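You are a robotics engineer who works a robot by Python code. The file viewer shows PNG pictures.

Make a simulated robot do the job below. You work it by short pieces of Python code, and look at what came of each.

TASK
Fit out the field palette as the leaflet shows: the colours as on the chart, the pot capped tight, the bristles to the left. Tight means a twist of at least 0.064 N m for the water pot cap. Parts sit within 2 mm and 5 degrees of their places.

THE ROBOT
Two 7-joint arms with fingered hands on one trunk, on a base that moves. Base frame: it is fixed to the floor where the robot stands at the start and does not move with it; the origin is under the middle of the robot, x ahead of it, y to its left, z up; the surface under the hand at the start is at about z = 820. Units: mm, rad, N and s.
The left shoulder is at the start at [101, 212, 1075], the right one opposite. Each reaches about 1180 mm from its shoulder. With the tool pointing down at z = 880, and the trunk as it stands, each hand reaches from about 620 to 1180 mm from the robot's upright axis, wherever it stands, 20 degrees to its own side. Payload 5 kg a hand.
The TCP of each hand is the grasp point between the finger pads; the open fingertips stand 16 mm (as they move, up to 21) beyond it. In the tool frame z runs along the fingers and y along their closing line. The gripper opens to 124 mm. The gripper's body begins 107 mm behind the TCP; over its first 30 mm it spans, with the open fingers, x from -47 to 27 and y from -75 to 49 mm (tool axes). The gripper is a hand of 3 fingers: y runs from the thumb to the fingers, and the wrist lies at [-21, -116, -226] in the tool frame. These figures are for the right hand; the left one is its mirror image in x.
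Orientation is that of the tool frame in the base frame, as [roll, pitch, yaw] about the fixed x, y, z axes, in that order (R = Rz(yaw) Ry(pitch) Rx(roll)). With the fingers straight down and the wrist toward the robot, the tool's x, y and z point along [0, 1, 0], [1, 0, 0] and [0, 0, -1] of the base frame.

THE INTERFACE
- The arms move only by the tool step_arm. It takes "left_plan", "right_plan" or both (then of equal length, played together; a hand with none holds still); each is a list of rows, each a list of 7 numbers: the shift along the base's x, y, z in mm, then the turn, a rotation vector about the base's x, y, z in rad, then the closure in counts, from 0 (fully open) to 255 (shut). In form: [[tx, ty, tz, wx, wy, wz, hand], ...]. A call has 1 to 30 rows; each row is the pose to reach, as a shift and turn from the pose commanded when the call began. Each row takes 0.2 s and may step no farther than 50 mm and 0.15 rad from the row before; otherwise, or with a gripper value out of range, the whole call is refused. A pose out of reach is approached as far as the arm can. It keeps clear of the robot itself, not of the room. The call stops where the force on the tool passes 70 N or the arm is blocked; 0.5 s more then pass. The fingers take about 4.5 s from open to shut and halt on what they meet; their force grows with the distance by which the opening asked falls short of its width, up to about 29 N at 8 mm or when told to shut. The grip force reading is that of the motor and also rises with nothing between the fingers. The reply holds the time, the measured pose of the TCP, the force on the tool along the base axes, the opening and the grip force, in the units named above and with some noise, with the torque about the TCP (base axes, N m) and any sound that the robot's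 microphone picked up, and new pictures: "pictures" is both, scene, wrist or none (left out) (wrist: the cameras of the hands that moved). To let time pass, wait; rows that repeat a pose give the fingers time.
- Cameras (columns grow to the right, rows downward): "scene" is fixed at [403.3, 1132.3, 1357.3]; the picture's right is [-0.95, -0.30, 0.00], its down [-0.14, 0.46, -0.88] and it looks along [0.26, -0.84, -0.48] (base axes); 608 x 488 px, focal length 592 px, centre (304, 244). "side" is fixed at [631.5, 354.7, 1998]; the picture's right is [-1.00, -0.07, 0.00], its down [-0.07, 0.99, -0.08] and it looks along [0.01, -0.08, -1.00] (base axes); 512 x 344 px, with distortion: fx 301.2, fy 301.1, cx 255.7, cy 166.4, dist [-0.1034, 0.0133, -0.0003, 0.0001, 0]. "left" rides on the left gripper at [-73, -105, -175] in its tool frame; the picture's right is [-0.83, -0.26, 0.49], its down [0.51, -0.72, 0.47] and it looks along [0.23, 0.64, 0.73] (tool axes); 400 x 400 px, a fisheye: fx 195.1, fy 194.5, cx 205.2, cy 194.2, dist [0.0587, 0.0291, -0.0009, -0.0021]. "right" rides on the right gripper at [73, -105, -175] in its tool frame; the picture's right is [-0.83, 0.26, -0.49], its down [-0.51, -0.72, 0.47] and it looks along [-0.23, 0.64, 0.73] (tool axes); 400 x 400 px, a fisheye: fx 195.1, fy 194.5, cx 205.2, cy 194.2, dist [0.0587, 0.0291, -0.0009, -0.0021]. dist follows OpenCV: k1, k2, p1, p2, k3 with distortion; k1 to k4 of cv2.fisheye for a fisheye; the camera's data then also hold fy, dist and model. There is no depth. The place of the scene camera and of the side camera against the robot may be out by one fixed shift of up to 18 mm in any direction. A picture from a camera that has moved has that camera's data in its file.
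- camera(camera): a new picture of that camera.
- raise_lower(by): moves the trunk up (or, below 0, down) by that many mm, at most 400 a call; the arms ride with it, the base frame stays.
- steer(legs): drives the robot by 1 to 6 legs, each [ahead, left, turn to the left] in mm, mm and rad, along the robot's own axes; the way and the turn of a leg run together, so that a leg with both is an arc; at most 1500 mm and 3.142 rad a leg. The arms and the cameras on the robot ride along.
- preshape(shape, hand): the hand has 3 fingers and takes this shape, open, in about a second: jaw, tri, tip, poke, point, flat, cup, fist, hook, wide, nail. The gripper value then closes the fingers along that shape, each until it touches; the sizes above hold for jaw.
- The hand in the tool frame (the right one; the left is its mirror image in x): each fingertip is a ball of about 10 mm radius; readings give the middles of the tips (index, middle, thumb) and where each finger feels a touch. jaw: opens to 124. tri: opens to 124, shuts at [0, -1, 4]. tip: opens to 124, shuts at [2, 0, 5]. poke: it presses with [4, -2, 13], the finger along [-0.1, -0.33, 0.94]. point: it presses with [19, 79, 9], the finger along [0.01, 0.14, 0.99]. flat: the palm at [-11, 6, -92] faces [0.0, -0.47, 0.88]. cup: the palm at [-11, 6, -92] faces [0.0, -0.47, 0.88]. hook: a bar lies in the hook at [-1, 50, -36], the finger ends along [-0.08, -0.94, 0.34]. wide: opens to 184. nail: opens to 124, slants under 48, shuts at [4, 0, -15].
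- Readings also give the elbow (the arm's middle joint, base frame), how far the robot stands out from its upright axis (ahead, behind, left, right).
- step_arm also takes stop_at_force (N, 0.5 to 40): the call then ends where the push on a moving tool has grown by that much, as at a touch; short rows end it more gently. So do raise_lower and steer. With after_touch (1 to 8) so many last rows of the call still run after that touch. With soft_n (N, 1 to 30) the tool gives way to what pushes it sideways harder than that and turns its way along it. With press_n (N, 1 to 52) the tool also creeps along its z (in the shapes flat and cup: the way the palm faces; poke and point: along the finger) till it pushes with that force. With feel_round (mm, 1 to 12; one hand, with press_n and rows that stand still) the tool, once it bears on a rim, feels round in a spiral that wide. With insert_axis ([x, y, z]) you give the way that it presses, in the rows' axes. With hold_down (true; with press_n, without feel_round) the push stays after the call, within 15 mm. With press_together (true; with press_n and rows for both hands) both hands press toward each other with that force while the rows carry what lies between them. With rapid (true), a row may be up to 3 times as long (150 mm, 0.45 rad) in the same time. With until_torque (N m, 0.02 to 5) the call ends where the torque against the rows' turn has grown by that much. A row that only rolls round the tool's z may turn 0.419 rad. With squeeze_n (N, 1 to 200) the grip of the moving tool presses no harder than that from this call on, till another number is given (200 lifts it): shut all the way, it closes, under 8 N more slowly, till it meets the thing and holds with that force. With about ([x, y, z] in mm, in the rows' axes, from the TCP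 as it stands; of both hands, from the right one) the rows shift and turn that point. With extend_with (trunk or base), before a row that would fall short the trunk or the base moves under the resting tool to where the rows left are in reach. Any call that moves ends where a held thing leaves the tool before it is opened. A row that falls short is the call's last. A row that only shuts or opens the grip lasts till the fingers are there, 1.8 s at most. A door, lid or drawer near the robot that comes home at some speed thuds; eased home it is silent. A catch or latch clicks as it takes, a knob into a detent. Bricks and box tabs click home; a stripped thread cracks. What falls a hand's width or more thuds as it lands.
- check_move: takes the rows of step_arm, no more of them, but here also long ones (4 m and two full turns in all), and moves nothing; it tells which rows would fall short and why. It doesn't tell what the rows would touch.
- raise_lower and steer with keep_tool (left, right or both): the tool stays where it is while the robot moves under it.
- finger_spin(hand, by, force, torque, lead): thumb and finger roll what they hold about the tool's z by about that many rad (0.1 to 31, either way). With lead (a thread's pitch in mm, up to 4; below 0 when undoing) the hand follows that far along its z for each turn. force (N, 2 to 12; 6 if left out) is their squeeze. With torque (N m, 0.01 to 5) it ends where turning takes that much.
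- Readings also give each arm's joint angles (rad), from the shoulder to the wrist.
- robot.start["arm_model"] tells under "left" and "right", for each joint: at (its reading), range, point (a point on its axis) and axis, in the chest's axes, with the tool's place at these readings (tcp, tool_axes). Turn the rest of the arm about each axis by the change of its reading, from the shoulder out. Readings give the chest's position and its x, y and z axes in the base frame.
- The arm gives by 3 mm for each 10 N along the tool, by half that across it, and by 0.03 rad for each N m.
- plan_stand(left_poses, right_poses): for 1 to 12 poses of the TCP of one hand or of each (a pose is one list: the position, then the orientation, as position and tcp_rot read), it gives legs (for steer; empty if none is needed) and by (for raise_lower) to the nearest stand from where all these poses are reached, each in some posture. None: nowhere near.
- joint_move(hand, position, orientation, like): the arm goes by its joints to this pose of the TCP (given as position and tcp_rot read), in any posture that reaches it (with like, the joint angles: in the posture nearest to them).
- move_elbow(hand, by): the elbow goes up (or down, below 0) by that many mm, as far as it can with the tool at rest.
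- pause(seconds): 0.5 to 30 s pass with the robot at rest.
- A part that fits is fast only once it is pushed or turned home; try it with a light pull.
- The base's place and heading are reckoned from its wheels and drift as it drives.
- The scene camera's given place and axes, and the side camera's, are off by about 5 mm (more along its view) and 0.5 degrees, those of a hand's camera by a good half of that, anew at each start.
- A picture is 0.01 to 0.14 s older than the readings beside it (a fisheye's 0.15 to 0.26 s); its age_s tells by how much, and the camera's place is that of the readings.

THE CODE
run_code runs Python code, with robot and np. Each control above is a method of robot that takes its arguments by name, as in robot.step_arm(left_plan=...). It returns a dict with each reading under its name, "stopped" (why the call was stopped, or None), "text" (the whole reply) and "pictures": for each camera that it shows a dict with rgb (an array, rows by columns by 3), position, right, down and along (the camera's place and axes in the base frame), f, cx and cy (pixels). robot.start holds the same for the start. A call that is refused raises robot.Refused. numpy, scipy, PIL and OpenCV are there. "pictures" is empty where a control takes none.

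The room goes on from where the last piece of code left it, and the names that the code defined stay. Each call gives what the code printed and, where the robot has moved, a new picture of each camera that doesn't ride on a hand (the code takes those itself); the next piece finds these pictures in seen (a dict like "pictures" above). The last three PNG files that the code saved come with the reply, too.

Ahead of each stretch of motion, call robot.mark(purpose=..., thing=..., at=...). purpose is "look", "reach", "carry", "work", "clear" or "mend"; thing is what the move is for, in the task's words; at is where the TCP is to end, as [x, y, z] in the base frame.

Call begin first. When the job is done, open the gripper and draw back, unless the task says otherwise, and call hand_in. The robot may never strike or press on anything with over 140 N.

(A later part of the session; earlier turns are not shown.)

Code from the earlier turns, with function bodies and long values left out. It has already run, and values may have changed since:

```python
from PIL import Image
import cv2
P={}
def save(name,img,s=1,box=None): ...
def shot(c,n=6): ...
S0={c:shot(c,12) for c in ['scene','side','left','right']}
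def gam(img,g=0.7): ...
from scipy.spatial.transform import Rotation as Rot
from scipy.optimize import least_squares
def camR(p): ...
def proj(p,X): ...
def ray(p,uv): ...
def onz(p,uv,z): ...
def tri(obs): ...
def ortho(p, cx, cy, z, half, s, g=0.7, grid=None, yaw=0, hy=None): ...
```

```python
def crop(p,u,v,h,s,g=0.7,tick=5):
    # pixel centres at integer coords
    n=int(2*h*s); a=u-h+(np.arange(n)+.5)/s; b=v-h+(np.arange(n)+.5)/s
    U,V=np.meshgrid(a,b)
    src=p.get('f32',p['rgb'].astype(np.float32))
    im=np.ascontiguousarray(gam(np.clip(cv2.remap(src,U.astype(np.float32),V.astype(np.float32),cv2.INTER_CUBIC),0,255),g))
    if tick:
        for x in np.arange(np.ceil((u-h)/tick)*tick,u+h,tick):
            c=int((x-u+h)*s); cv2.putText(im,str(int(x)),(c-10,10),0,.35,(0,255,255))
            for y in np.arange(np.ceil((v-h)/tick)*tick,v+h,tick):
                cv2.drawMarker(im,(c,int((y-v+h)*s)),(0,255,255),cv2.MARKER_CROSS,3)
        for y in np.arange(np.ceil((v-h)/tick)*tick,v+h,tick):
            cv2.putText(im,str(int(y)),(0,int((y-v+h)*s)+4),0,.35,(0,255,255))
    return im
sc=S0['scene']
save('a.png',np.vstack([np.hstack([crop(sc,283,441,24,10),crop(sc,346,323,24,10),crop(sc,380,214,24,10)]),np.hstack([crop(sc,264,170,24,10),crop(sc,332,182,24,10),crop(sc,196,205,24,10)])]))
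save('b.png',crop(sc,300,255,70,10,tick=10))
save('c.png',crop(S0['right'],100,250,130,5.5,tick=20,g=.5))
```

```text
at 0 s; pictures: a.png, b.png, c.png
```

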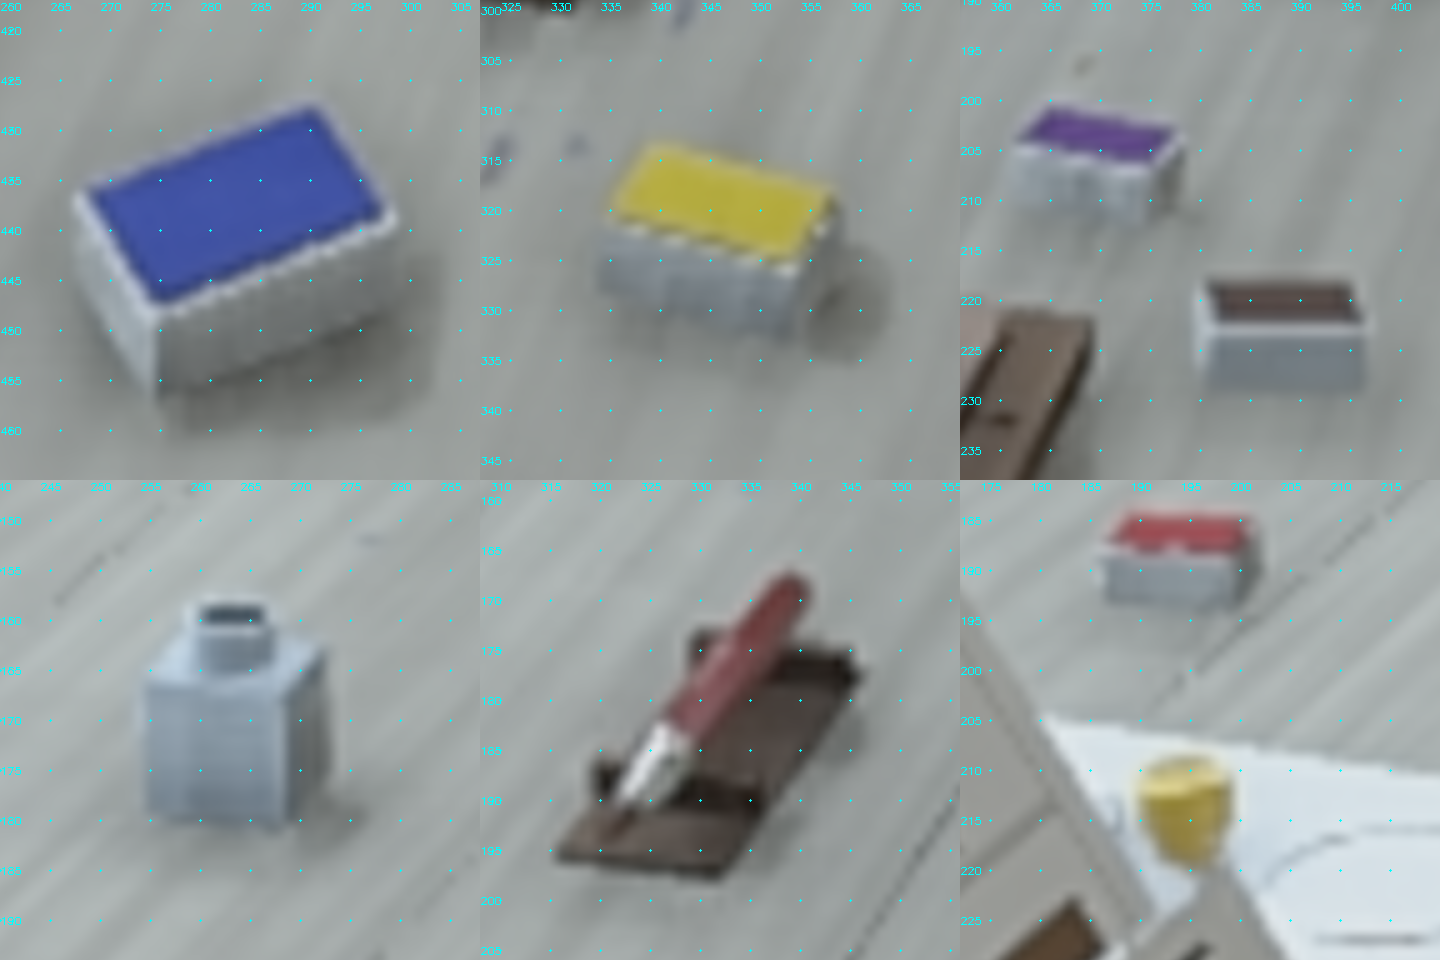

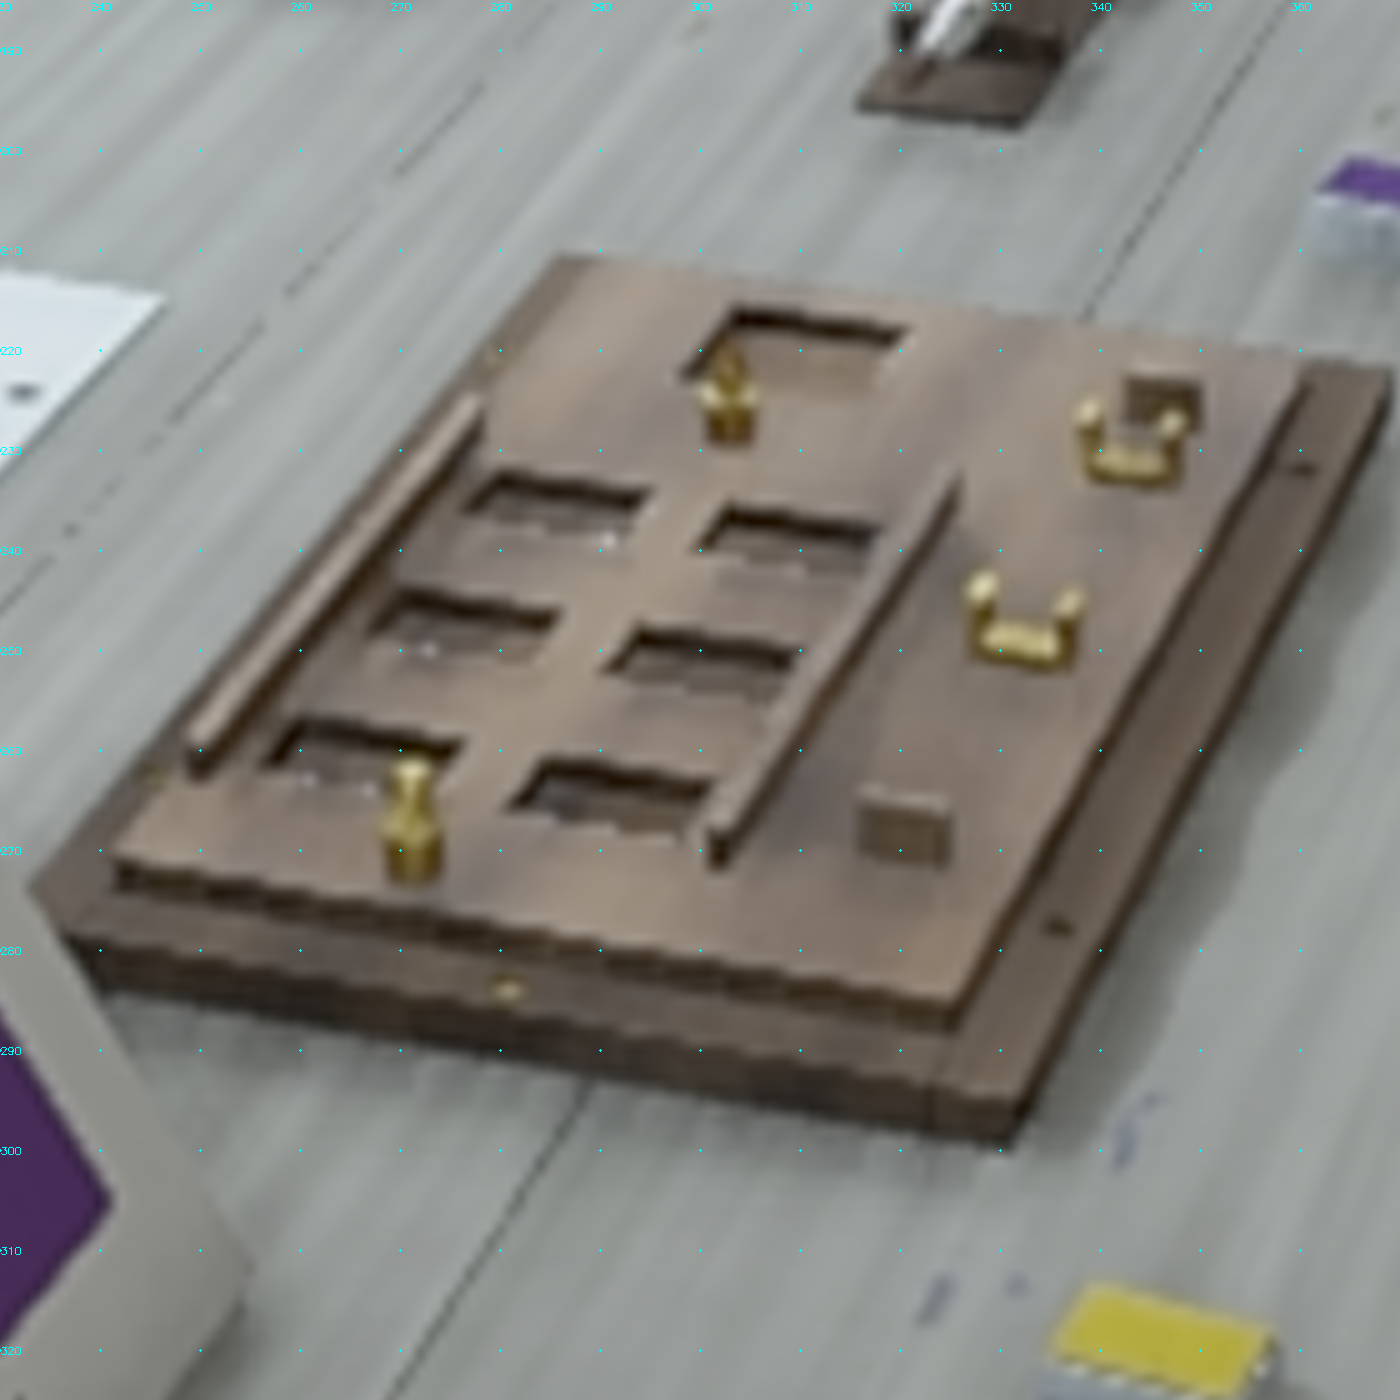

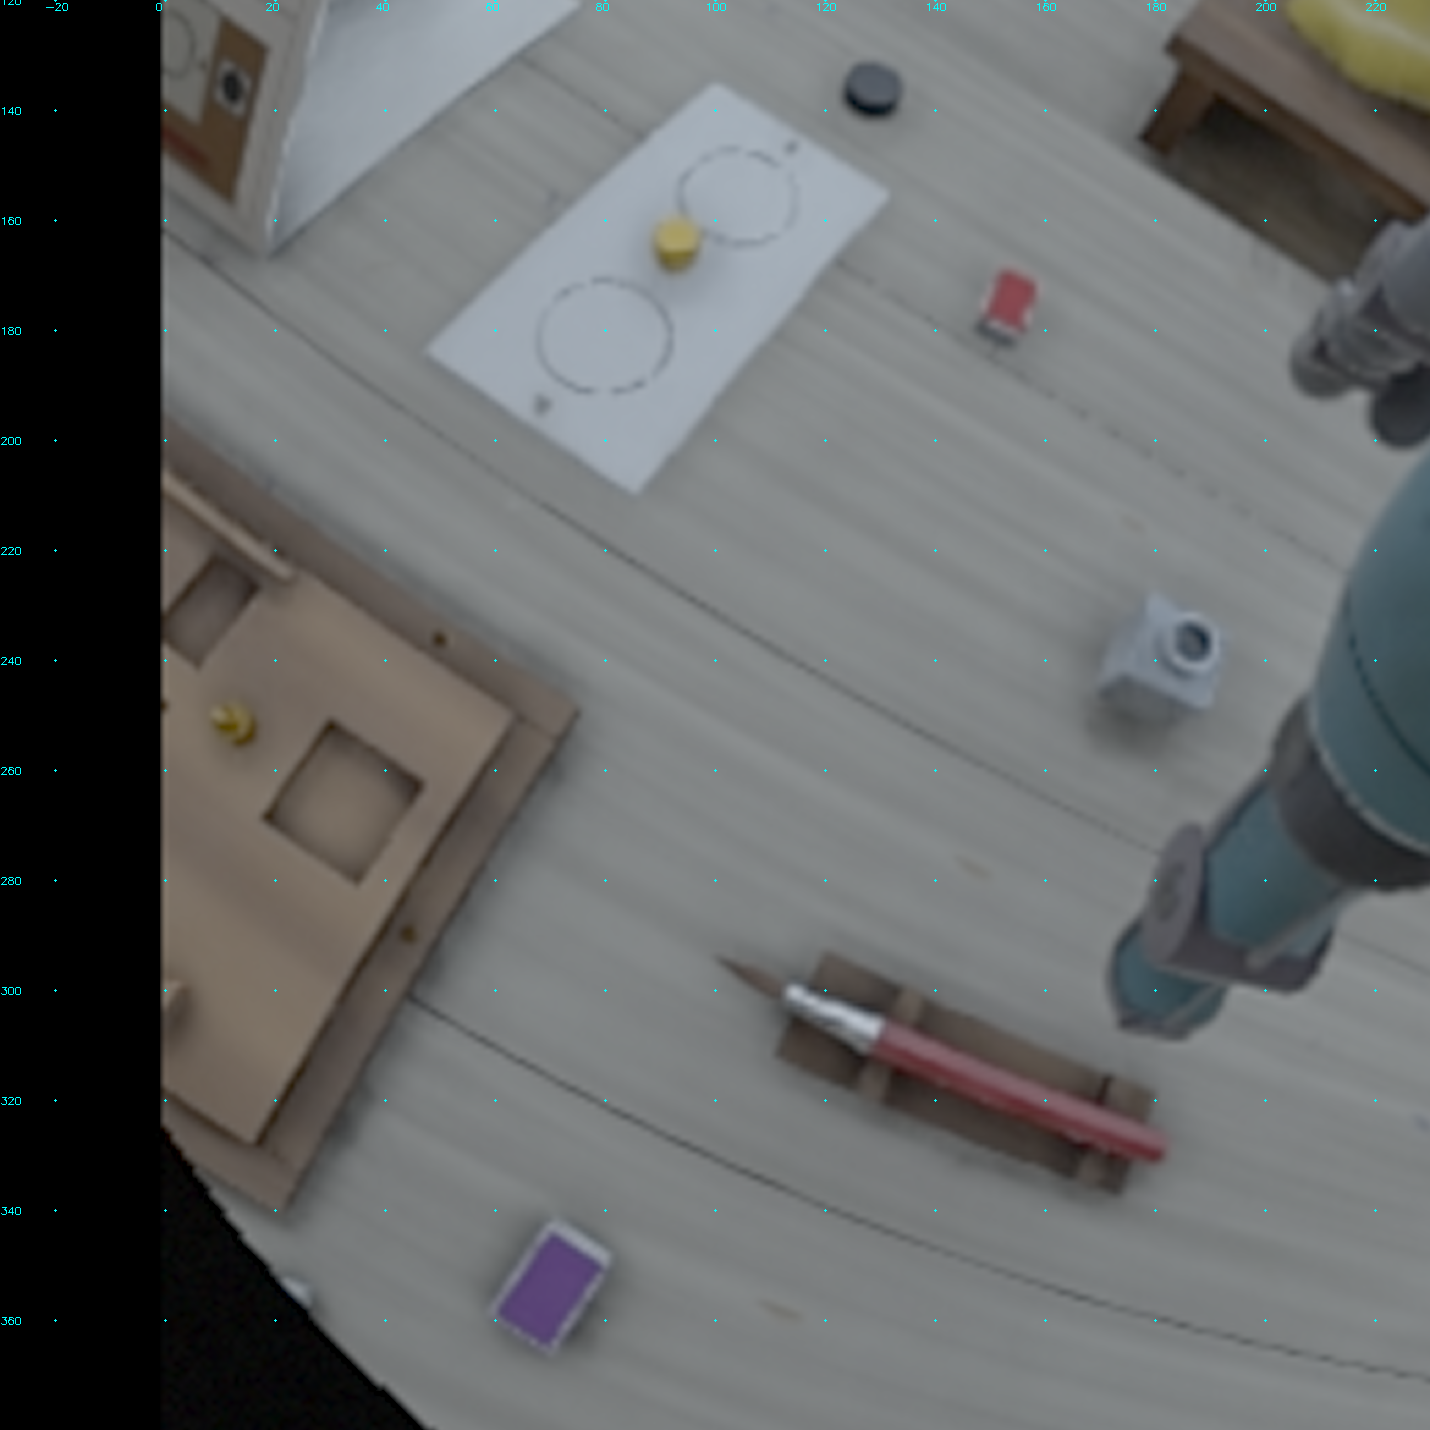

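```python
save('a.png',crop(S0['left'],320,170,90,8,tick=10,g=.5))
save('b.png',crop(S0['side'],220,135,85,8,tick=10,g=.8))
```

```text
at 0 s; pictures: a.png, b.png
```

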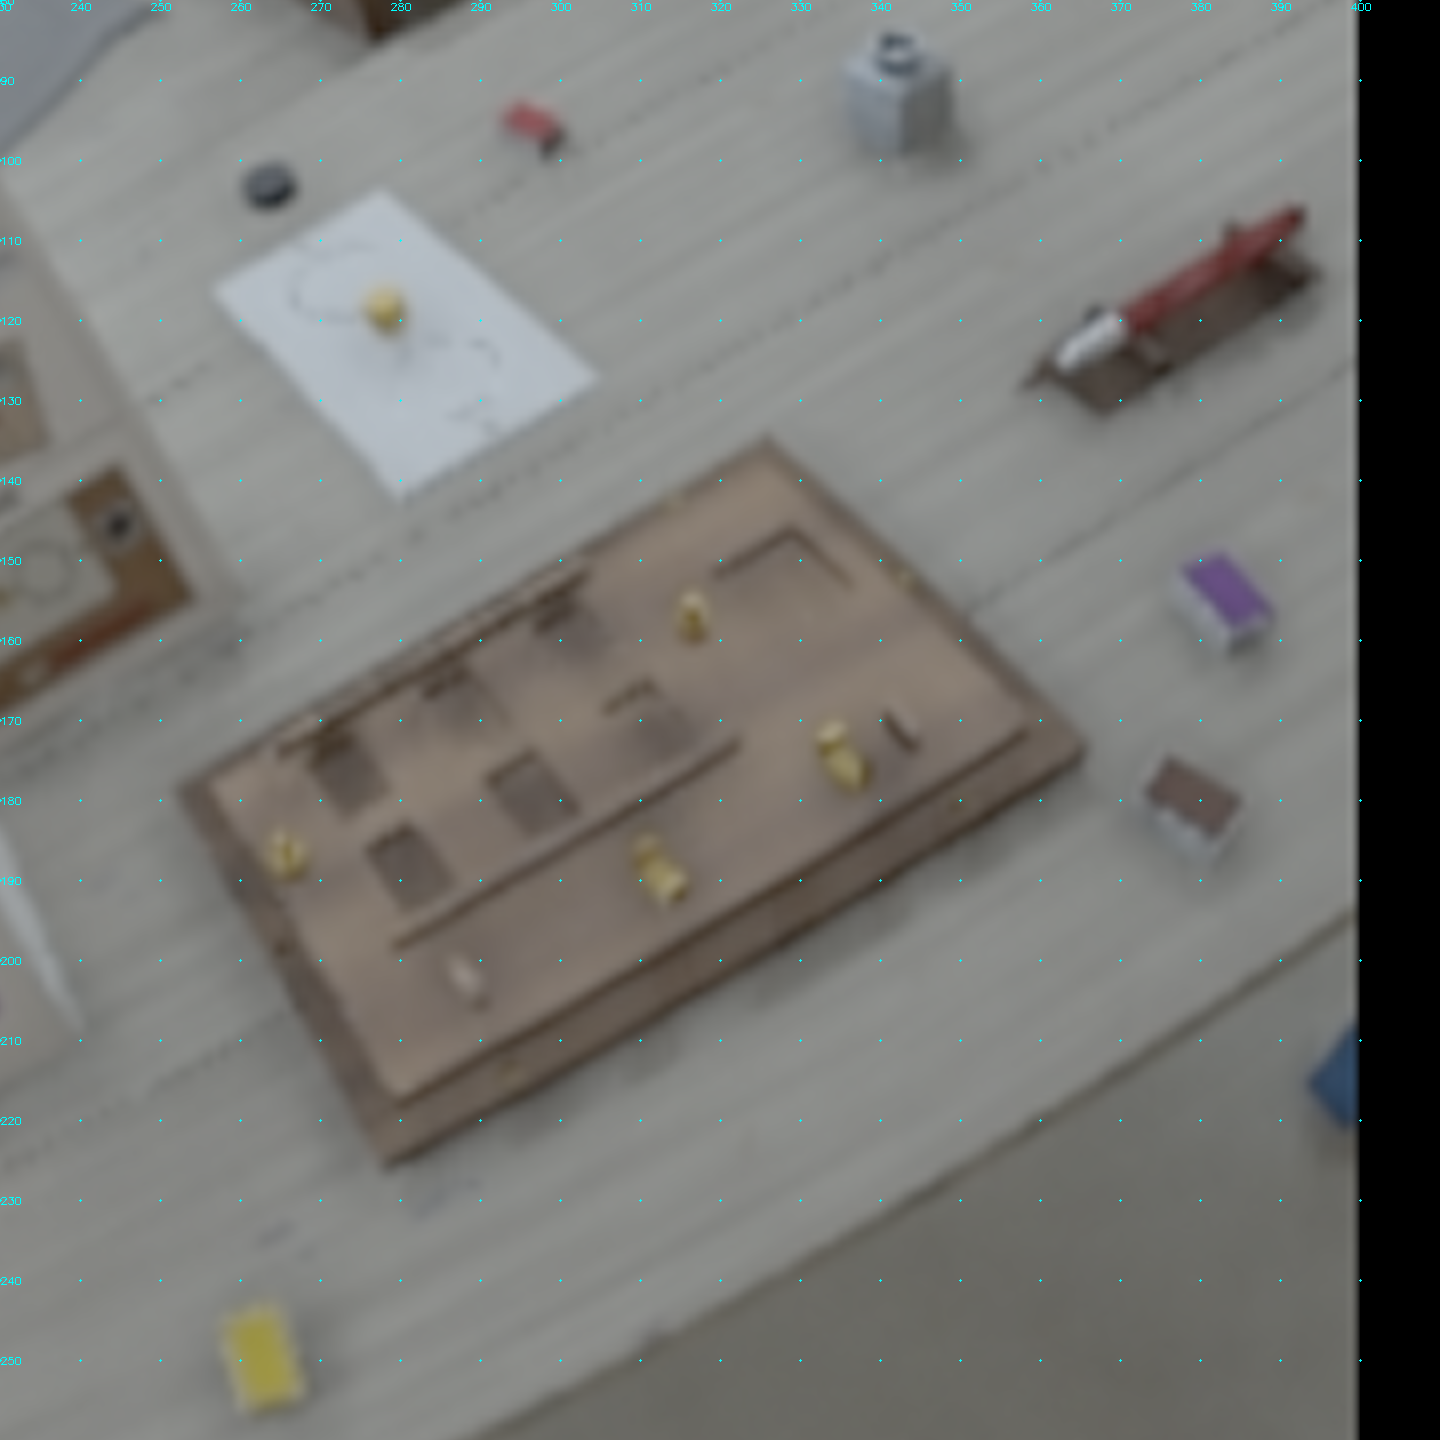

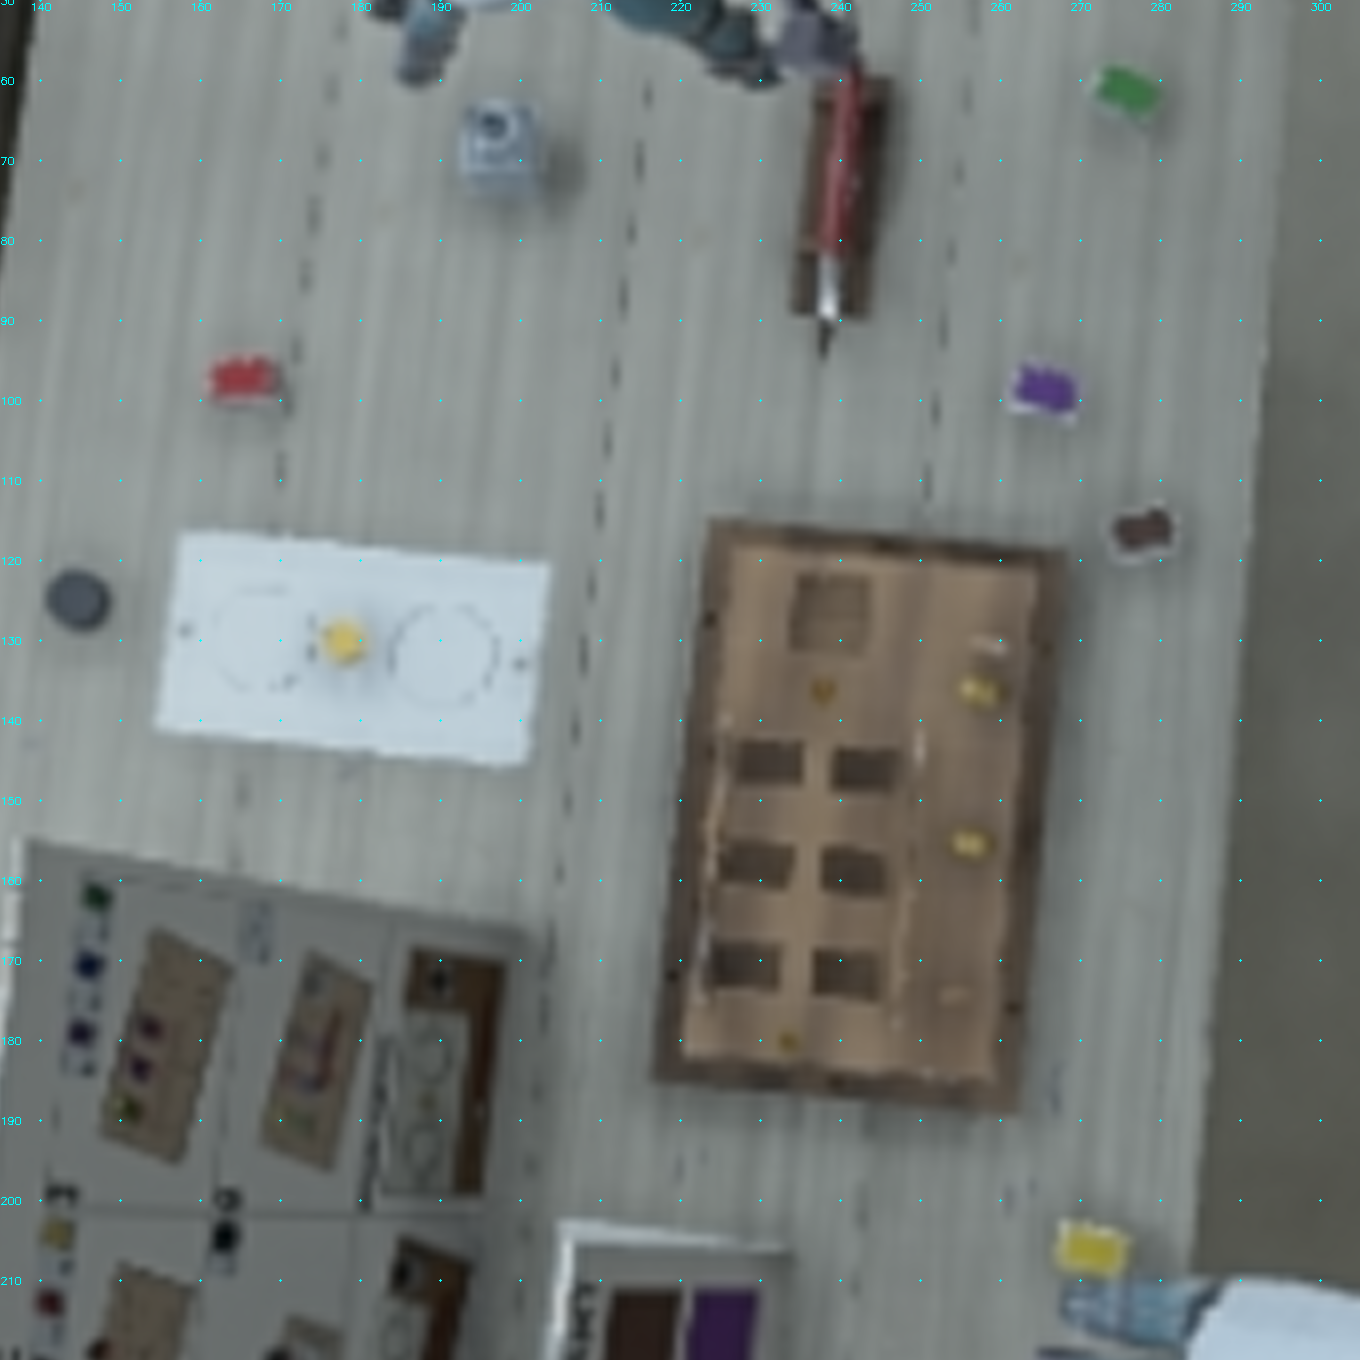

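```python
OBS={
 'pl_fr':{'side':(157.4,116.2),'left':(277.6,103.5),'right':(131.8,155.3)},
 'pl_fl':{'side':(154.3,141.3),'left':(256.3,116.5),'right':(100.2,134.8)},
 'pl_nr':{'side':(203.7,120.2),'left':(305.0,127.2),'right':(86.0,209.6),'scene':(246.8,214.6)},
 'pl_nl':{'side':(201.0,145.8),'left':(280.0,142.6),'right':(47.4,184.0),'scene':(225.6,236.3)},
 'hole_n':{'side':(200.0,133.0),'right':(68.6,193.6),'scene':(232.2,224.1)},
 'hole_f':{'side':(158.1,128.7),'right':(113.8,146.7)},
 'knob':{'side':(177.9,130.1),'left':(278.0,117.8),'right':(93.0,162.8),'scene':(194.6,210.5)},
 'red':{'side':(165.2,97.3),'left':(296.3,95.0),'right':(153.7,174.1),'scene':(194.0,186.2)},
 'purple':{'side':(265.6,98.6),'left':(383.4,154.0),'right':(70.0,354.1),'scene':(369.7,203.4)},
 'brown':{'side':(277.8,116.2),'left':(379.0,179.6),'scene':(388.4,220.1)},
 'yellow':{'side':(271.5,206.1),'left':(262.8,249.6),'scene':(346.1,319.3)},
 'green':{'side':(276.0,61.2),'scene':(396.2,178.3)},
 'blue':{'side':(262.9,270.3),'scene':(282.5,437.3)},
 'pot':{'side':(196.6,65.6),'left':(342.0,85.6),'right':(186.8,236.6),'scene':(263.2,159.4)},
 'cap':{'side':(144.6,124.9),'left':(263.6,102.3),'right':(128.8,135.3)},
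 'btip':{'side':(237.8,95.0),'left':(357.5,128.4),'right':(100.5,294.2),'scene':(321.0,193.7)},
 'fr_fr':{'side':(223.7,114.7),'left':(325.8,134.3),'right':(75.5,249.0),'scene':(285.6,210.4)},
 'fr_nr':{'side':(268.2,118.5),'left':(366.0,173.0),'right':(22.0,340.3),'scene':(369.7,222.0)},
 'fr_nl':{'side':(262.3,189.2),'left':(278.0,225.0),'scene':(331.3,295.2)},
 'fr_fl':{'side':(216.3,185.0),'left':(252.0,178.8)},
 'b_nr':{'side':(264.7,121.3),'left':(358.3,171.0),'right':(16.0,328.2),'scene':(360.8,221.5)},
 'b_nl':{'side':(258.8,185.3),'left':(279.3,217.2),'scene':(325.6,285.1)},
 'b_fl':{'side':(220.2,181.8),'left':(256.0,178.2),'scene':(241.2,270.7)},
 'pp_fr':{'side':(234.3,121.6),'left':(328.8,145.7),'right':(47.1,262.8),'scene':(303.7,215.4)},
 'pp_nr':{'side':(244.0,122.2),'left':(336.7,152.6),'right':(35.0,280.6),'scene':(321.2,217.7)},
 'pp_fl':{'side':(233.5,131.0),'left':(319.0,151.8),'right':(30.0,250.6),'scene':(297.8,222.9)},
}
def adj(p,v):
    q=dict(p); R=camR(p)@Rot.from_rotvec(v[3:6]).as_matrix().T
    q['right'],q['down'],q['along']=R; q['position']=p['position']+v[:3]; return q
names=list(OBS); cams=['scene','side','left','right']
X0=np.array([tri([(S0[c],np.array(uv)) for c,uv in OBS[n].items()])[0] for n in names])
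def res(x):
    C={c:adj(S0[c],x[6*i:6*i+6]) for i,c in enumerate(cams)}; X=x[24:].reshape(-1,3); r=[]
    for n,Xn in zip(names,X):
        for c,uv in OBS[n].items(): r+=list((proj(C[c],Xn)-uv)/0.35)
    for i,c in enumerate(cams):
        r+=list(x[6*i:6*i+3]/(10 if i<2 else 2.5)); r+=list(x[6*i+3:6*i+6]/(0.008 if i<2 else 0.005))
    return np.array(r)
o=least_squares(res,np.r_[np.zeros(24),X0.ravel()],loss='soft_l1',x_scale='jac')
print(np.sqrt(np.mean(o.fun**2)))
for i,c in enumerate(cams): print(c,o.x[6*i:6*i+3],np.degrees(o.x[6*i+3:6*i+6]))
X=dict(zip(names,o.x[24:].reshape(-1,3)))
for n in names: print(n,X[n])
C0={c:adj(S0[c],o.x[6*i:6*i+6]) for i,c in enumerate(cams)}
sc=C0['scene']
for n,pts in {'blue':[(267.3,436.0),(290.5,427.2),(297.8,438.3),(274.4,447.8)],'yellow':[(334.8,320.6),(339.0,313.2),(357.6,317.8),(353.3,325.4)]}.items():
    W=np.array([onz(sc,u,X[n][2]) for u in pts]); print(n,W,[ (np.linalg.norm(W[i]-W[i-1]).round(1),np.degrees(np.arctan2(*(W[i]-W[i-1])[1::-1])).round(1)) for i in range(4)])
t=onz(sc,(274.3,449),X['blue'][2]); print([ (h,proj(sc,t-[0,0,h])) for h in (10,12,14,16)])
t=onz(sc,(388,223.3),X['brown'][2]); print([ (h,proj(sc,t-[0,0,h])) for h in (10,12,14,16)])
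```

```text
0.5332645739058681
scene [ 8.6  -3.92  1.71] [-0.01 -0.22 -0.15]
side [ 1.32 -1.84 -6.12] [ 0.13 -0.17  0.06]
left [-0.89  1.17  0.34] [0.04 0.23 0.21]
right [ 0.36 -0.75 -0.11] [-0.12 -0.08 -0.03]
pl_fr [1050.     92.73  821.56]
pl_fl [1053.4   195.19  820.03]
pl_nr [862.57  97.82 822.29]
pl_nl [864.92 199.69 821.13]
hole_n [872.73 148.9  822.4 ]
hole_f [1041.75  143.45  822.26]
knob [956.44 146.59 840.21]
red [1023.35   17.24  833.76]
purple [622.63  -4.28 834.56]
brown [570.49  63.03 834.47]
yellow [571.26 413.32 832.86]
green [ 592.87 -162.05  833.84]
blue [586.7  660.35 831.63]
pot [ 901.87 -107.94  866.07]
cap [1095.19  132.78  831.24]
btip [732.71  -8.14 841.98]
fr_fr [784.52  70.91 829.93]
fr_nr [606.58  73.3  829.67]
fr_nl [611.41 350.38 828.83]
fr_fl [789.84 347.8  825.43]
b_nr [620.67  88.9  836.33]
b_nl [625.01 337.24 837.64]
b_fl [774.22 335.84 837.8 ]
pp_fr [736.95  98.31 837.97]
pp_nr [700.74  99.11 838.89]
pp_fl [737.95 135.09 838.22]
blue [[604.36 663.74 831.63]
 [582.83 642.71 831.63]
 [569.24 656.54 831.63]
 [590.41 677.92 831.63]] [(np.float64(19.9), np.float64(-45.5)), (np.float64(30.1), np.float64(-135.7)), (np.float64(19.4), np.float64(134.5)), (np.float64(30.1), np.float64(45.3))]
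yellow [[586.82 421.48 832.86]
 [585.57 401.04 832.86]
 [555.7  404.4  832.86]
 [557.51 425.07 832.86]] [(np.float64(29.5), np.float64(-7.0)), (np.float64(20.5), np.float64(-93.5)), (np.float64(30.1), np.float64(173.6)), (np.float64(20.7), np.float64(85.0))]
[(10, array([274.54, 455.22])), (12, array([274.59, 456.45])), (14, array([274.64, 457.68])), (16, array([274.68, 458.9 ]))]
[(10, array([387.68, 227.8 ])), (12, array([387.61, 228.7 ])), (14, array([387.55, 229.59])), (16, array([387.49, 230.49]))]
at 0 s; pictures: none, as the robot has not moved
```

```python
def Rphi(phi):
    a=np.radians(phi); return np.array([[-np.sin(a),np.cos(a),0],[np.cos(a),np.sin(a),0],[0,0,-1.]]).T
def pose(p,phi): return list(map(float,p))+[np.pi,0,float(np.radians(phi+90))]
ST=robot.start
CMD={h:dict(p=np.array(ST[h+'_position'],float),R=Rphi(0),g=0) for h in ['left','right']}
def chk(h,seq):
    rows=[list(np.array(p)-CMD[h]['p'])+list(Rot.from_matrix((Rphi(f) if np.isscalar(f) else f)@CMD[h]['R'].T).as_rotvec())+[0] for p,f in seq]
    r=robot.check_move(**{h+'_plan':[[float(v) for v in x] for x in rows]}); print(r['text']); return r
RP=[((1023,17,836),98),((743,239,850),89),((570,63,836),108),((743,188,850),89),((593,-162,836),70),((694,290,850),89),((622,-4,836),80),((902,-108,850),0),((1095,133,835),20),((730,-100,845),0),((638,185,850),0),((956,146,840),0)]
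r=chk('right',RP+[((719,239,865),89)])
LP=[((571,413,836),-96),((743,290,850),-91),((587,660,836),-45),((694,239,850),-91)]
r=chk('left',LP)
print(robot.plan_stand(left_poses=[pose(*a) for a in LP],right_poses=[pose(*a) for a in RP]))
save('a.png',crop(S0['scene'],390,90,85,7,tick=20))
# leaflet and chart tops
for n,ob in {'leaf_tr':{'scene':(120.3,108.5),'side':(138,154.7)},'chart_tl':{'scene':(117.5,288),'side':(199.5,264.5)},'chart_tr':{'scene':(198.5,220),'side':(206,202.8)}}.items():
    print(n,tri([(C0[c],np.array(u)) for c,u in ob.items()]))
```

```text
Traceback (most recent call last):
  File "code7", line 11, in <module>
    r=chk('right',RP+[((719,239,865),89)])
  File "code7", line 9, in chk
    r=robot.check_move(**{h+'_plan':[[float(v) for v in x] for x in rows]}); print(r['text']); return r
Refused: row 13 goes too far
at 0 s; pictures: scene, side
```

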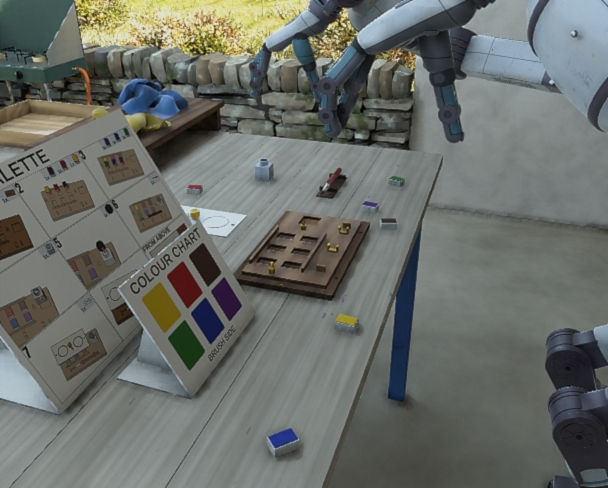

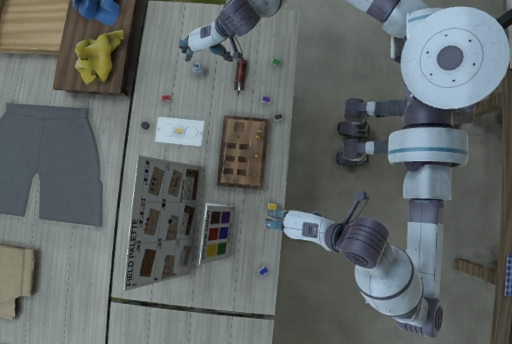

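```python
r=chk('right',RP[:7]); print(r.keys())
r=chk('right',RP[7:]+[((719,239,865),89)])
LP=[((571,413,836),-96),((743,290,850),-91),((587,660,836),-45),((694,239,850),-91)]
r=chk('left',LP)
print(robot.plan_stand(left_poses=[pose(*a) for a in LP],right_poses=[pose(*a) for a in RP]))
save('a.png',crop(S0['scene'],390,90,85,7,tick=20))
for n,ob in {'leaf_tr':{'scene':(120.3,108.5),'side':(138,154.7)},'chart_tl':{'scene':(117.5,288),'side':(199.5,264.5)},'chart_tr':{'scene':(198.5,220),'side':(206,202.8)}}.items():
    print(n,tri([(C0[c],np.array(u)) for c,u in ob.items()]))
```

```text
right hand would fall short: row 1, 2, 3, 4, 5, 6, 7 (row 1: joint 7 at its end (1 is at the shoulder); short by 170.0 mm and 0.977 rad; another posture of the arm reaches the last pose; with extend_with the robot looks for a place from which the rows are in reach)
right fingertips at the last pose, as now bent (base frame): [[626.0, 68.0, 832.0], [651.0, 64.0, 831.0], [610.0, -75.0, 834.0]]
dict_keys(['stopped', 'text', 'right hand would fall short', 'right fingertips at the last pose, as now bent (base frame)', 'pictures'])
right hand would fall short: row 2, 6 (row 2: joint 7 at its end (1 is at the shoulder); short by 18.0 mm and 0.017 rad; another posture of the arm reaches the last pose; with extend_with the robot looks for a place from which the rows are in reach)
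right fingertips at the last pose, as now bent (base frame): [[712.0, 310.0, 861.0], [737.0, 311.0, 860.0], [718.0, 167.0, 863.0]]
every row is in reach
left fingertips at the last pose, as now bent (base frame): [[683.0, 168.0, 845.0], [708.0, 168.0, 844.0], [694.0, 311.0, 847.0]]
{'stopped': None, 'text': 'legs: [[150.0, 75.0, 0.0]]\nby: -200.0', 'legs': [[150.0, 75.0, 0.0]], 'by': -200.0, 'pictures': {}}
leaf_tr (array([1006.26,  275.24, 1082.5 ]), [[0.1, 0.0], [-0.1, 0.0]])
chart_tl (array([806.83, 621.11, 972.08]), [[0.9, 0.1], [-0.3, 0.1]])
chart_tr (array([802.36, 412.77, 965.95]), [[0.9, 0.1], [-0.4, 0.1]])
at 0 s; pictures: scene, side, a.png
```

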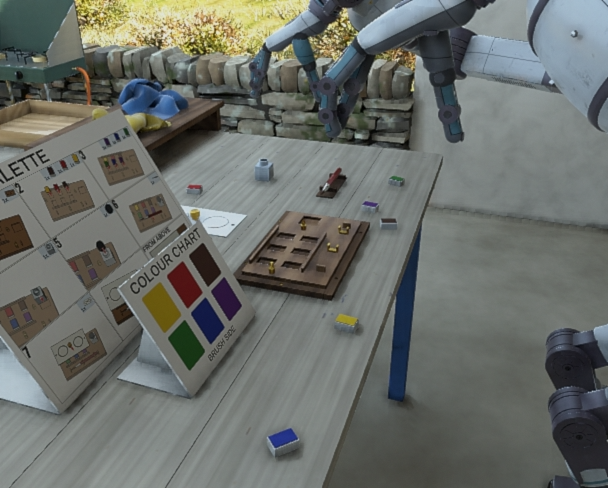

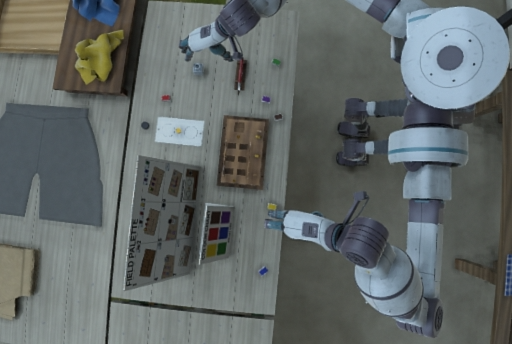

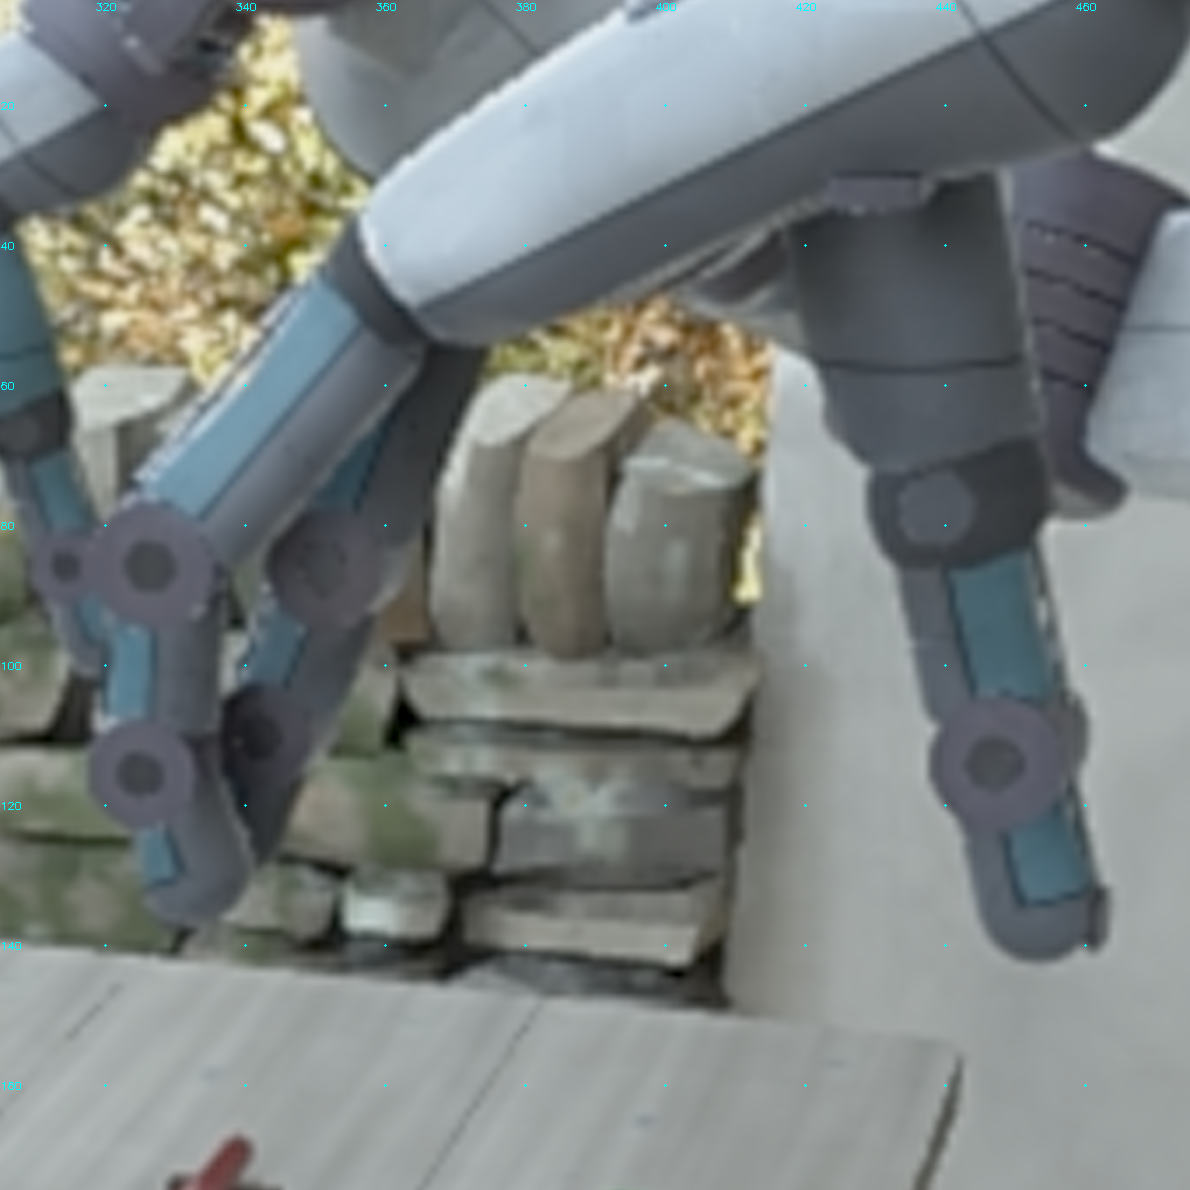

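```python
AM=ST['arm_model']
CH=dict(p=np.array(ST['chest position'],float),A=np.array(ST['chest axes'],float))
def fk(h,q,sh=(0,0,0),ch=None):
    ch=ch or CH
    m=AM[h]; R=np.eye(3); t=np.zeros(3); pts=[]
    for i in range(7):
        p=np.array(m['point'][i]); a=np.array(m['axis'][i]); a=a/np.linalg.norm(a)
        pts.append(R@p+t)
        Ri=cv2.Rodrigues(a*(q[i]-m['at'][i]))[0]
        t=t+R@(p-Ri@p); R=R@Ri
    T=ch['A'].T; o=ch['p']+np.array(sh)
    return T@(R@np.array(m['tcp'])+t)+o, T@R@np.array(m['tool_axes']).T, np.array([T@x+o for x in pts])
for h in ['left','right']:
    p,R,pts=fk(h,ST[h+'_joint angles']); print(p,R,pts)
def ik(h,p,R,q0,sh=(0,0,0),ez=1100):
    rg=np.array(AM[h]['range'])
    def f(q):
        P_,R_,pts=fk(h,q,sh)
        return np.r_[P_-p,300*cv2.Rodrigues(R_@R.T)[0].ravel(),0.003*(pts[3][2]-ez),0.05*(q-q0)]
    o=least_squares(f,np.clip(q0,rg[:,0]+.06,rg[:,1]-.06),bounds=(rg[:,0]+.05,rg[:,1]-.05),max_nfev=60)
    return o.x,np.linalg.norm(o.fun[:6]),fk(h,o.x,sh)[2][3]
qa=np.array(ST['right_joint angles']); qb=qa.copy(); qb[4]+=np.pi; qb[5]*=-1; qb[6]+=np.pi
for sh in [(0,0,0),(100,0,0)]:
  for q0 in (qa,qb):
    print('shift',sh,q0)
    for p,f in RP+[((719,239,865),89),((1023,17,836),8),((719,117,890),0),((719,117,890),90),((719,117,890),-60)]:
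        q,e,el=ik('right',np.array(p),Rphi(f),q0,sh); print(p,f,q,round(e,1),el.round())
```

```text
[ 517.26  425.48 1141.24] [[-0.  1. -0.]
 [ 1.  0. -0.]
 [-0. -0. -1.]] [[ 100.94  127.7  1075.65]
 [ 100.94  211.5  1075.65]
 [  99.9   354.9  1081.77]
 [ 123.67  688.6  1120.41]
 [ 223.05  630.6  1209.99]
 [ 401.5   446.96 1366.79]
 [ 434.58  446.84 1322.82]]
[ 826.49  -76.66 1038.82] [[-0.  1.  0.]
 [ 1.  0.  0.]
 [ 0.  0. -1.]] [[ 100.94 -128.2  1075.65]
 [ 100.94 -211.9  1075.65]
 [ 220.62 -290.91 1070.25]
 [ 518.24 -448.59 1073.01]
 [ 601.96 -346.6  1134.98]
 [ 710.46  -98.13 1264.18]
 [ 743.63  -98.09 1220.32]]
shift (0, 0, 0) [ 2.17  0.58 -1.1   1.74 -2.12  1.7  -2.15]
(1023, 17, 836) 98 [ 2.27  0.03 -2.52  0.31 -2.81 -1.33 -1.75] 97.3 [ 581. -204. 1076.]
(743, 239, 850) 89 [ 2.55  0.2  -2.01  1.71 -1.57  0.49 -2.95] 86.6 [ 554. -277. 1218.]
(570, 63, 836) 108 [ 2.92  0.26 -2.52  2.04 -2.81 -0.42 -1.91] 44.6 [ 476. -315. 1357.]
(743, 188, 850) 89 [ 2.62  0.27 -2.1   1.79 -1.57  0.41 -2.95] 90.2 [ 540. -308. 1244.]
(593, -162, 836) 70 [ 2.92  0.97 -2.47  2.33 -1.7   0.48 -2.95] 52.0 [ 339. -594. 1242.]
(694, 290, 850) 89 [ 2.47  0.15 -1.89  1.7  -1.57  0.6  -2.95] 64.8 [ 566. -249. 1189.]
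(622, -4, 836) 80 [ 2.86  0.57 -2.4   2.19 -1.57  0.28 -2.95] 43.2 [ 449. -448. 1307.]
(902, -108, 850) 0 [ 1.99  0.62 -1.25  1.61 -2.27  1.38 -2.19] 0.0 [ 503. -461.  997.]
(1095, 133, 835) 20 [ 2.21 -0.16 -1.7   0.32 -1.57  0.87 -2.95] 14.4 [ 568. -101. 1071.]
(730, -100, 845) 0 [ 1.98  0.79 -1.31  2.1  -2.28  1.53 -1.9 ] 0.0 [ 454. -529. 1002.]
(638, 185, 850) 0 [ 2.24  0.21 -1.59  1.98 -2.19  1.67 -1.39] 0.0 [ 576. -276. 1086.]
(956, 146, 840) 0 [ 2.03  0.09 -1.27  1.15 -2.4   1.39 -2.14] 0.0 [ 574. -223.  998.]
(719, 239, 865) 89 [ 2.53  0.23 -1.94  1.75 -1.57  0.56 -2.95] 79.0 [ 555. -288. 1211.]
(1023, 17, 836) 8 [ 1.99  0.23 -1.16  1.05 -2.31  1.23 -2.52] 0.0 [ 566. -288.  988.]
(719, 117, 890) 0 [ 2.18  0.35 -1.45  1.91 -2.21  1.66 -1.65] 0.0 [ 562. -343. 1065.]
(719, 117, 890) 90 [ 2.72  0.4  -2.14  1.95 -1.57  0.41 -2.95] 99.3 [ 505. -369. 1280.]
(719, 117, 890) -60 [ 2.43  0.1  -1.73  1.62 -1.74  1.95 -0.65] 0.0 [ 570. -227. 1174.]
shift (0, 0, 0) [ 2.17  0.58 -1.1   1.74  1.02 -1.7   0.99]
(1023, 17, 836) 98 [ 2.19 -0.05 -1.41  0.16  2.05 -1.46 -1.53] 33.3 [ 577. -154. 1069.]
(743, 239, 850) 89 [ 2.21  0.22 -1.57  1.43  1.81 -0.97 -0.41] 0.0 [ 576. -279. 1076.]
(570, 63, 836) 108 [ 2.25  0.63 -1.65  2.02  1.94 -0.96 -0.63] 0.0 [ 507. -466. 1090.]
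(743, 188, 850) 89 [ 2.17  0.31 -1.52  1.51  1.79 -1.01 -0.43] 0.0 [ 567. -325. 1060.]
(593, -162, 836) 70 [ 1.94  1.16 -1.29  2.21  1.64 -1.02 -0.22] 0.0 [ 317. -638. 1026.]
(694, 290, 850) 89 [ 2.21  0.15 -1.57  1.5   1.72 -0.94 -0.26] 0.0 [ 579. -248. 1075.]
(622, -4, 836) 80 [ 2.21  0.81 -1.6   2.08  1.65 -0.9  -0.16] 0.0 [ 458. -533. 1075.]
(902, -108, 850) 0 [ 2.03  0.63 -1.31  1.61  0.9  -1.35  0.97] 0.0 [ 504. -464. 1011.]
(1095, 133, 835) 20 [ 2.18 -0.24 -1.42  0.16  1.37 -0.9   0.06] 11.5 [ 558.  -66. 1067.]
(730, -100, 845) 0 [ 2.03  0.8  -1.37  2.1   0.88 -1.5   1.26] 0.0 [ 454. -531. 1019.]
(638, 185, 850) 0 [ 2.22  0.21 -1.58  1.98  0.94 -1.69  1.74] 0.0 [ 576. -276. 1079.]
(956, 146, 840) 0 [ 2.02  0.09 -1.26  1.15  0.73 -1.39  0.99] 0.0 [ 574. -222.  996.]
(719, 239, 865) 89 [ 2.21  0.24 -1.54  1.51  1.77 -0.99 -0.34] 0.0 [ 575. -289. 1076.]
(1023, 17, 836) 8 [ 2.09  0.26 -1.35  1.05  0.98 -1.15  0.69] 0.0 [ 570. -300. 1025.]
(719, 117, 890) 0 [ 2.12  0.34 -1.39  1.91  0.89 -1.7   1.46] 0.0 [ 562. -339. 1042.]
(719, 117, 890) 90 [ 2.11  0.45 -1.35  1.66  1.74 -1.16 -0.41] 0.0 [ 545. -389. 1037.]
(719, 117, 890) -60 [ 2.42  0.11 -1.73  1.62  1.4  -1.96  2.49] 0.0 [ 571. -227. 1171.]
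shift (100, 0, 0) [ 2.17  0.58 -1.1   1.74 -2.12  1.7  -2.15]
(1023, 17, 836) 98 [ 2.52  0.19 -2.52  0.97 -2.81 -1.01 -1.83] 88.8 [ 661. -283. 1190.]
(743, 239, 850) 89 [ 2.49  0.25 -1.89  1.85 -1.57  0.61 -2.95] 46.9 [ 657. -299. 1195.]
(570, 63, 836) 108 [ 2.92  0.36 -2.4   2.39 -1.76  0.1  -2.95] 58.7 [ 565. -358. 1351.]
(743, 188, 850) 89 [ 2.56  0.33 -1.97  1.94 -1.57  0.55 -2.95] 51.7 [ 641. -337. 1219.]
(593, -162, 836) 70 [ 2.92  1.07 -2.43  2.46 -1.68  0.59 -2.95] 39.7 [ 408. -621. 1216.]
(694, 290, 850) 89 [ 2.41  0.18 -1.79  1.82 -1.57  0.71 -2.95] 23.5 [ 670. -261. 1165.]
(622, -4, 836) 80 [ 2.84  0.67 -2.32  2.35 -1.57  0.38 -2.95] 9.7 [ 530. -489. 1287.]
(902, -108, 850) 0 [ 2.11  0.76 -1.45  1.91 -2.21  1.38 -1.96] 0.0 [ 571. -515. 1044.]
(1095, 133, 835) 20 [ 2.1   0.12 -1.38  1.   -2.1   1.1  -2.57] 0.0 [ 678. -236. 1029.]
(730, -100, 845) 0 [ 1.97  0.86 -1.32  2.35 -2.28  1.63 -1.75] 0.0 [ 532. -552. 1005.]
(638, 185, 850) 0 [ 2.27  0.15 -1.61  2.17 -2.13  1.78 -1.17] 0.0 [ 679. -250. 1101.]
(956, 146, 840) 0 [ 2.21  0.23 -1.6   1.5  -2.19  1.37 -1.8 ] 0.0 [ 675. -286. 1076.]
(719, 239, 865) 89 [ 2.46  0.27 -1.81  1.89 -1.57  0.69 -2.95] 38.6 [ 659. -308. 1183.]
(1023, 17, 836) 8 [ 1.96  0.39 -1.22  1.45 -2.32  1.35 -2.29] 0.0 [ 645. -364.  976.]
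(719, 117, 890) 0 [ 2.22  0.35 -1.48  2.13 -2.16  1.76 -1.44] 0.0 [ 663. -342. 1082.]
(719, 117, 890) 90 [ 2.6   0.49 -1.93  2.09 -1.57  0.62 -2.95] 62.3 [ 610. -409. 1230.]
(719, 117, 890) -60 [ 2.49  0.11 -1.75  1.86 -1.59  1.95 -0.42] 0.0 [ 664. -228. 1201.]
shift (100, 0, 0) [ 2.17  0.58 -1.1   1.74  1.02 -1.7   0.99]
(1023, 17, 836) 98 [ 2.15  0.27 -1.45  0.85  2.05 -1.34 -1.19] 0.0 [ 671. -306. 1049.]
(743, 239, 850) 89 [ 2.22  0.28 -1.58  1.73  1.66 -0.92 -0.14] 0.0 [ 670. -311. 1080.]
(570, 63, 836) 108 [ 2.26  0.67 -1.66  2.26  1.79 -0.89 -0.39] 0.0 [ 597. -482. 1093.]
(743, 188, 850) 89 [ 2.24  0.39 -1.61  1.8   1.7  -0.9  -0.18] 0.0 [ 658. -358. 1089.]
(593, -162, 836) 70 [ 1.76  1.29 -1.12  2.46  1.56 -1.03 -0.1 ] 0.0 [ 357. -662. 1018.]
(694, 290, 850) 89 [ 2.26  0.19 -1.63  1.76  1.6  -0.87  0.02] 0.0 [ 677. -267. 1098.]
(622, -4, 836) 80 [ 2.05  0.87 -1.43  2.33  1.47 -1.01  0.06] 0.0 [ 534. -554. 1028.]
(902, -108, 850) 0 [ 2.08  0.76 -1.41  1.91  0.92 -1.4   1.16] 0.0 [ 571. -514. 1034.]
(1095, 133, 835) 20 [ 2.11  0.12 -1.39  1.    1.06 -1.09  0.58] 0.0 [ 678. -236. 1032.]
(730, -100, 845) 0 [ 2.17  0.88 -1.53  2.35  0.91 -1.53  1.48] 0.0 [ 534. -557. 1062.]
(638, 185, 850) 0 [ 2.21  0.16 -1.57  2.17  0.97 -1.83  1.93] 0.0 [ 679. -251. 1076.]
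(956, 146, 840) 0 [ 2.21  0.23 -1.59  1.5   0.94 -1.38  1.34] 0.0 [ 675. -286. 1074.]
(719, 239, 865) 89 [ 2.26  0.29 -1.59  1.79  1.66 -0.91 -0.07] 0.0 [ 669. -315. 1098.]
(1023, 17, 836) 8 [ 2.11  0.42 -1.45  1.45  0.96 -1.24  0.95] 0.0 [ 650. -377. 1034.]
(719, 117, 890) 0 [ 2.22  0.35 -1.48  2.13  0.98 -1.76  1.7 ] 0.0 [ 663. -342. 1082.]
(719, 117, 890) 90 [ 2.25  0.54 -1.53  1.94  1.75 -0.98 -0.21] 0.0 [ 629. -427. 1094.]
(719, 117, 890) -60 [ 2.49  0.11 -1.75  1.86  1.55 -1.96  2.72] 0.0 [ 664. -228. 1200.]
at 0 s; pictures: none, as the robot has not moved
```

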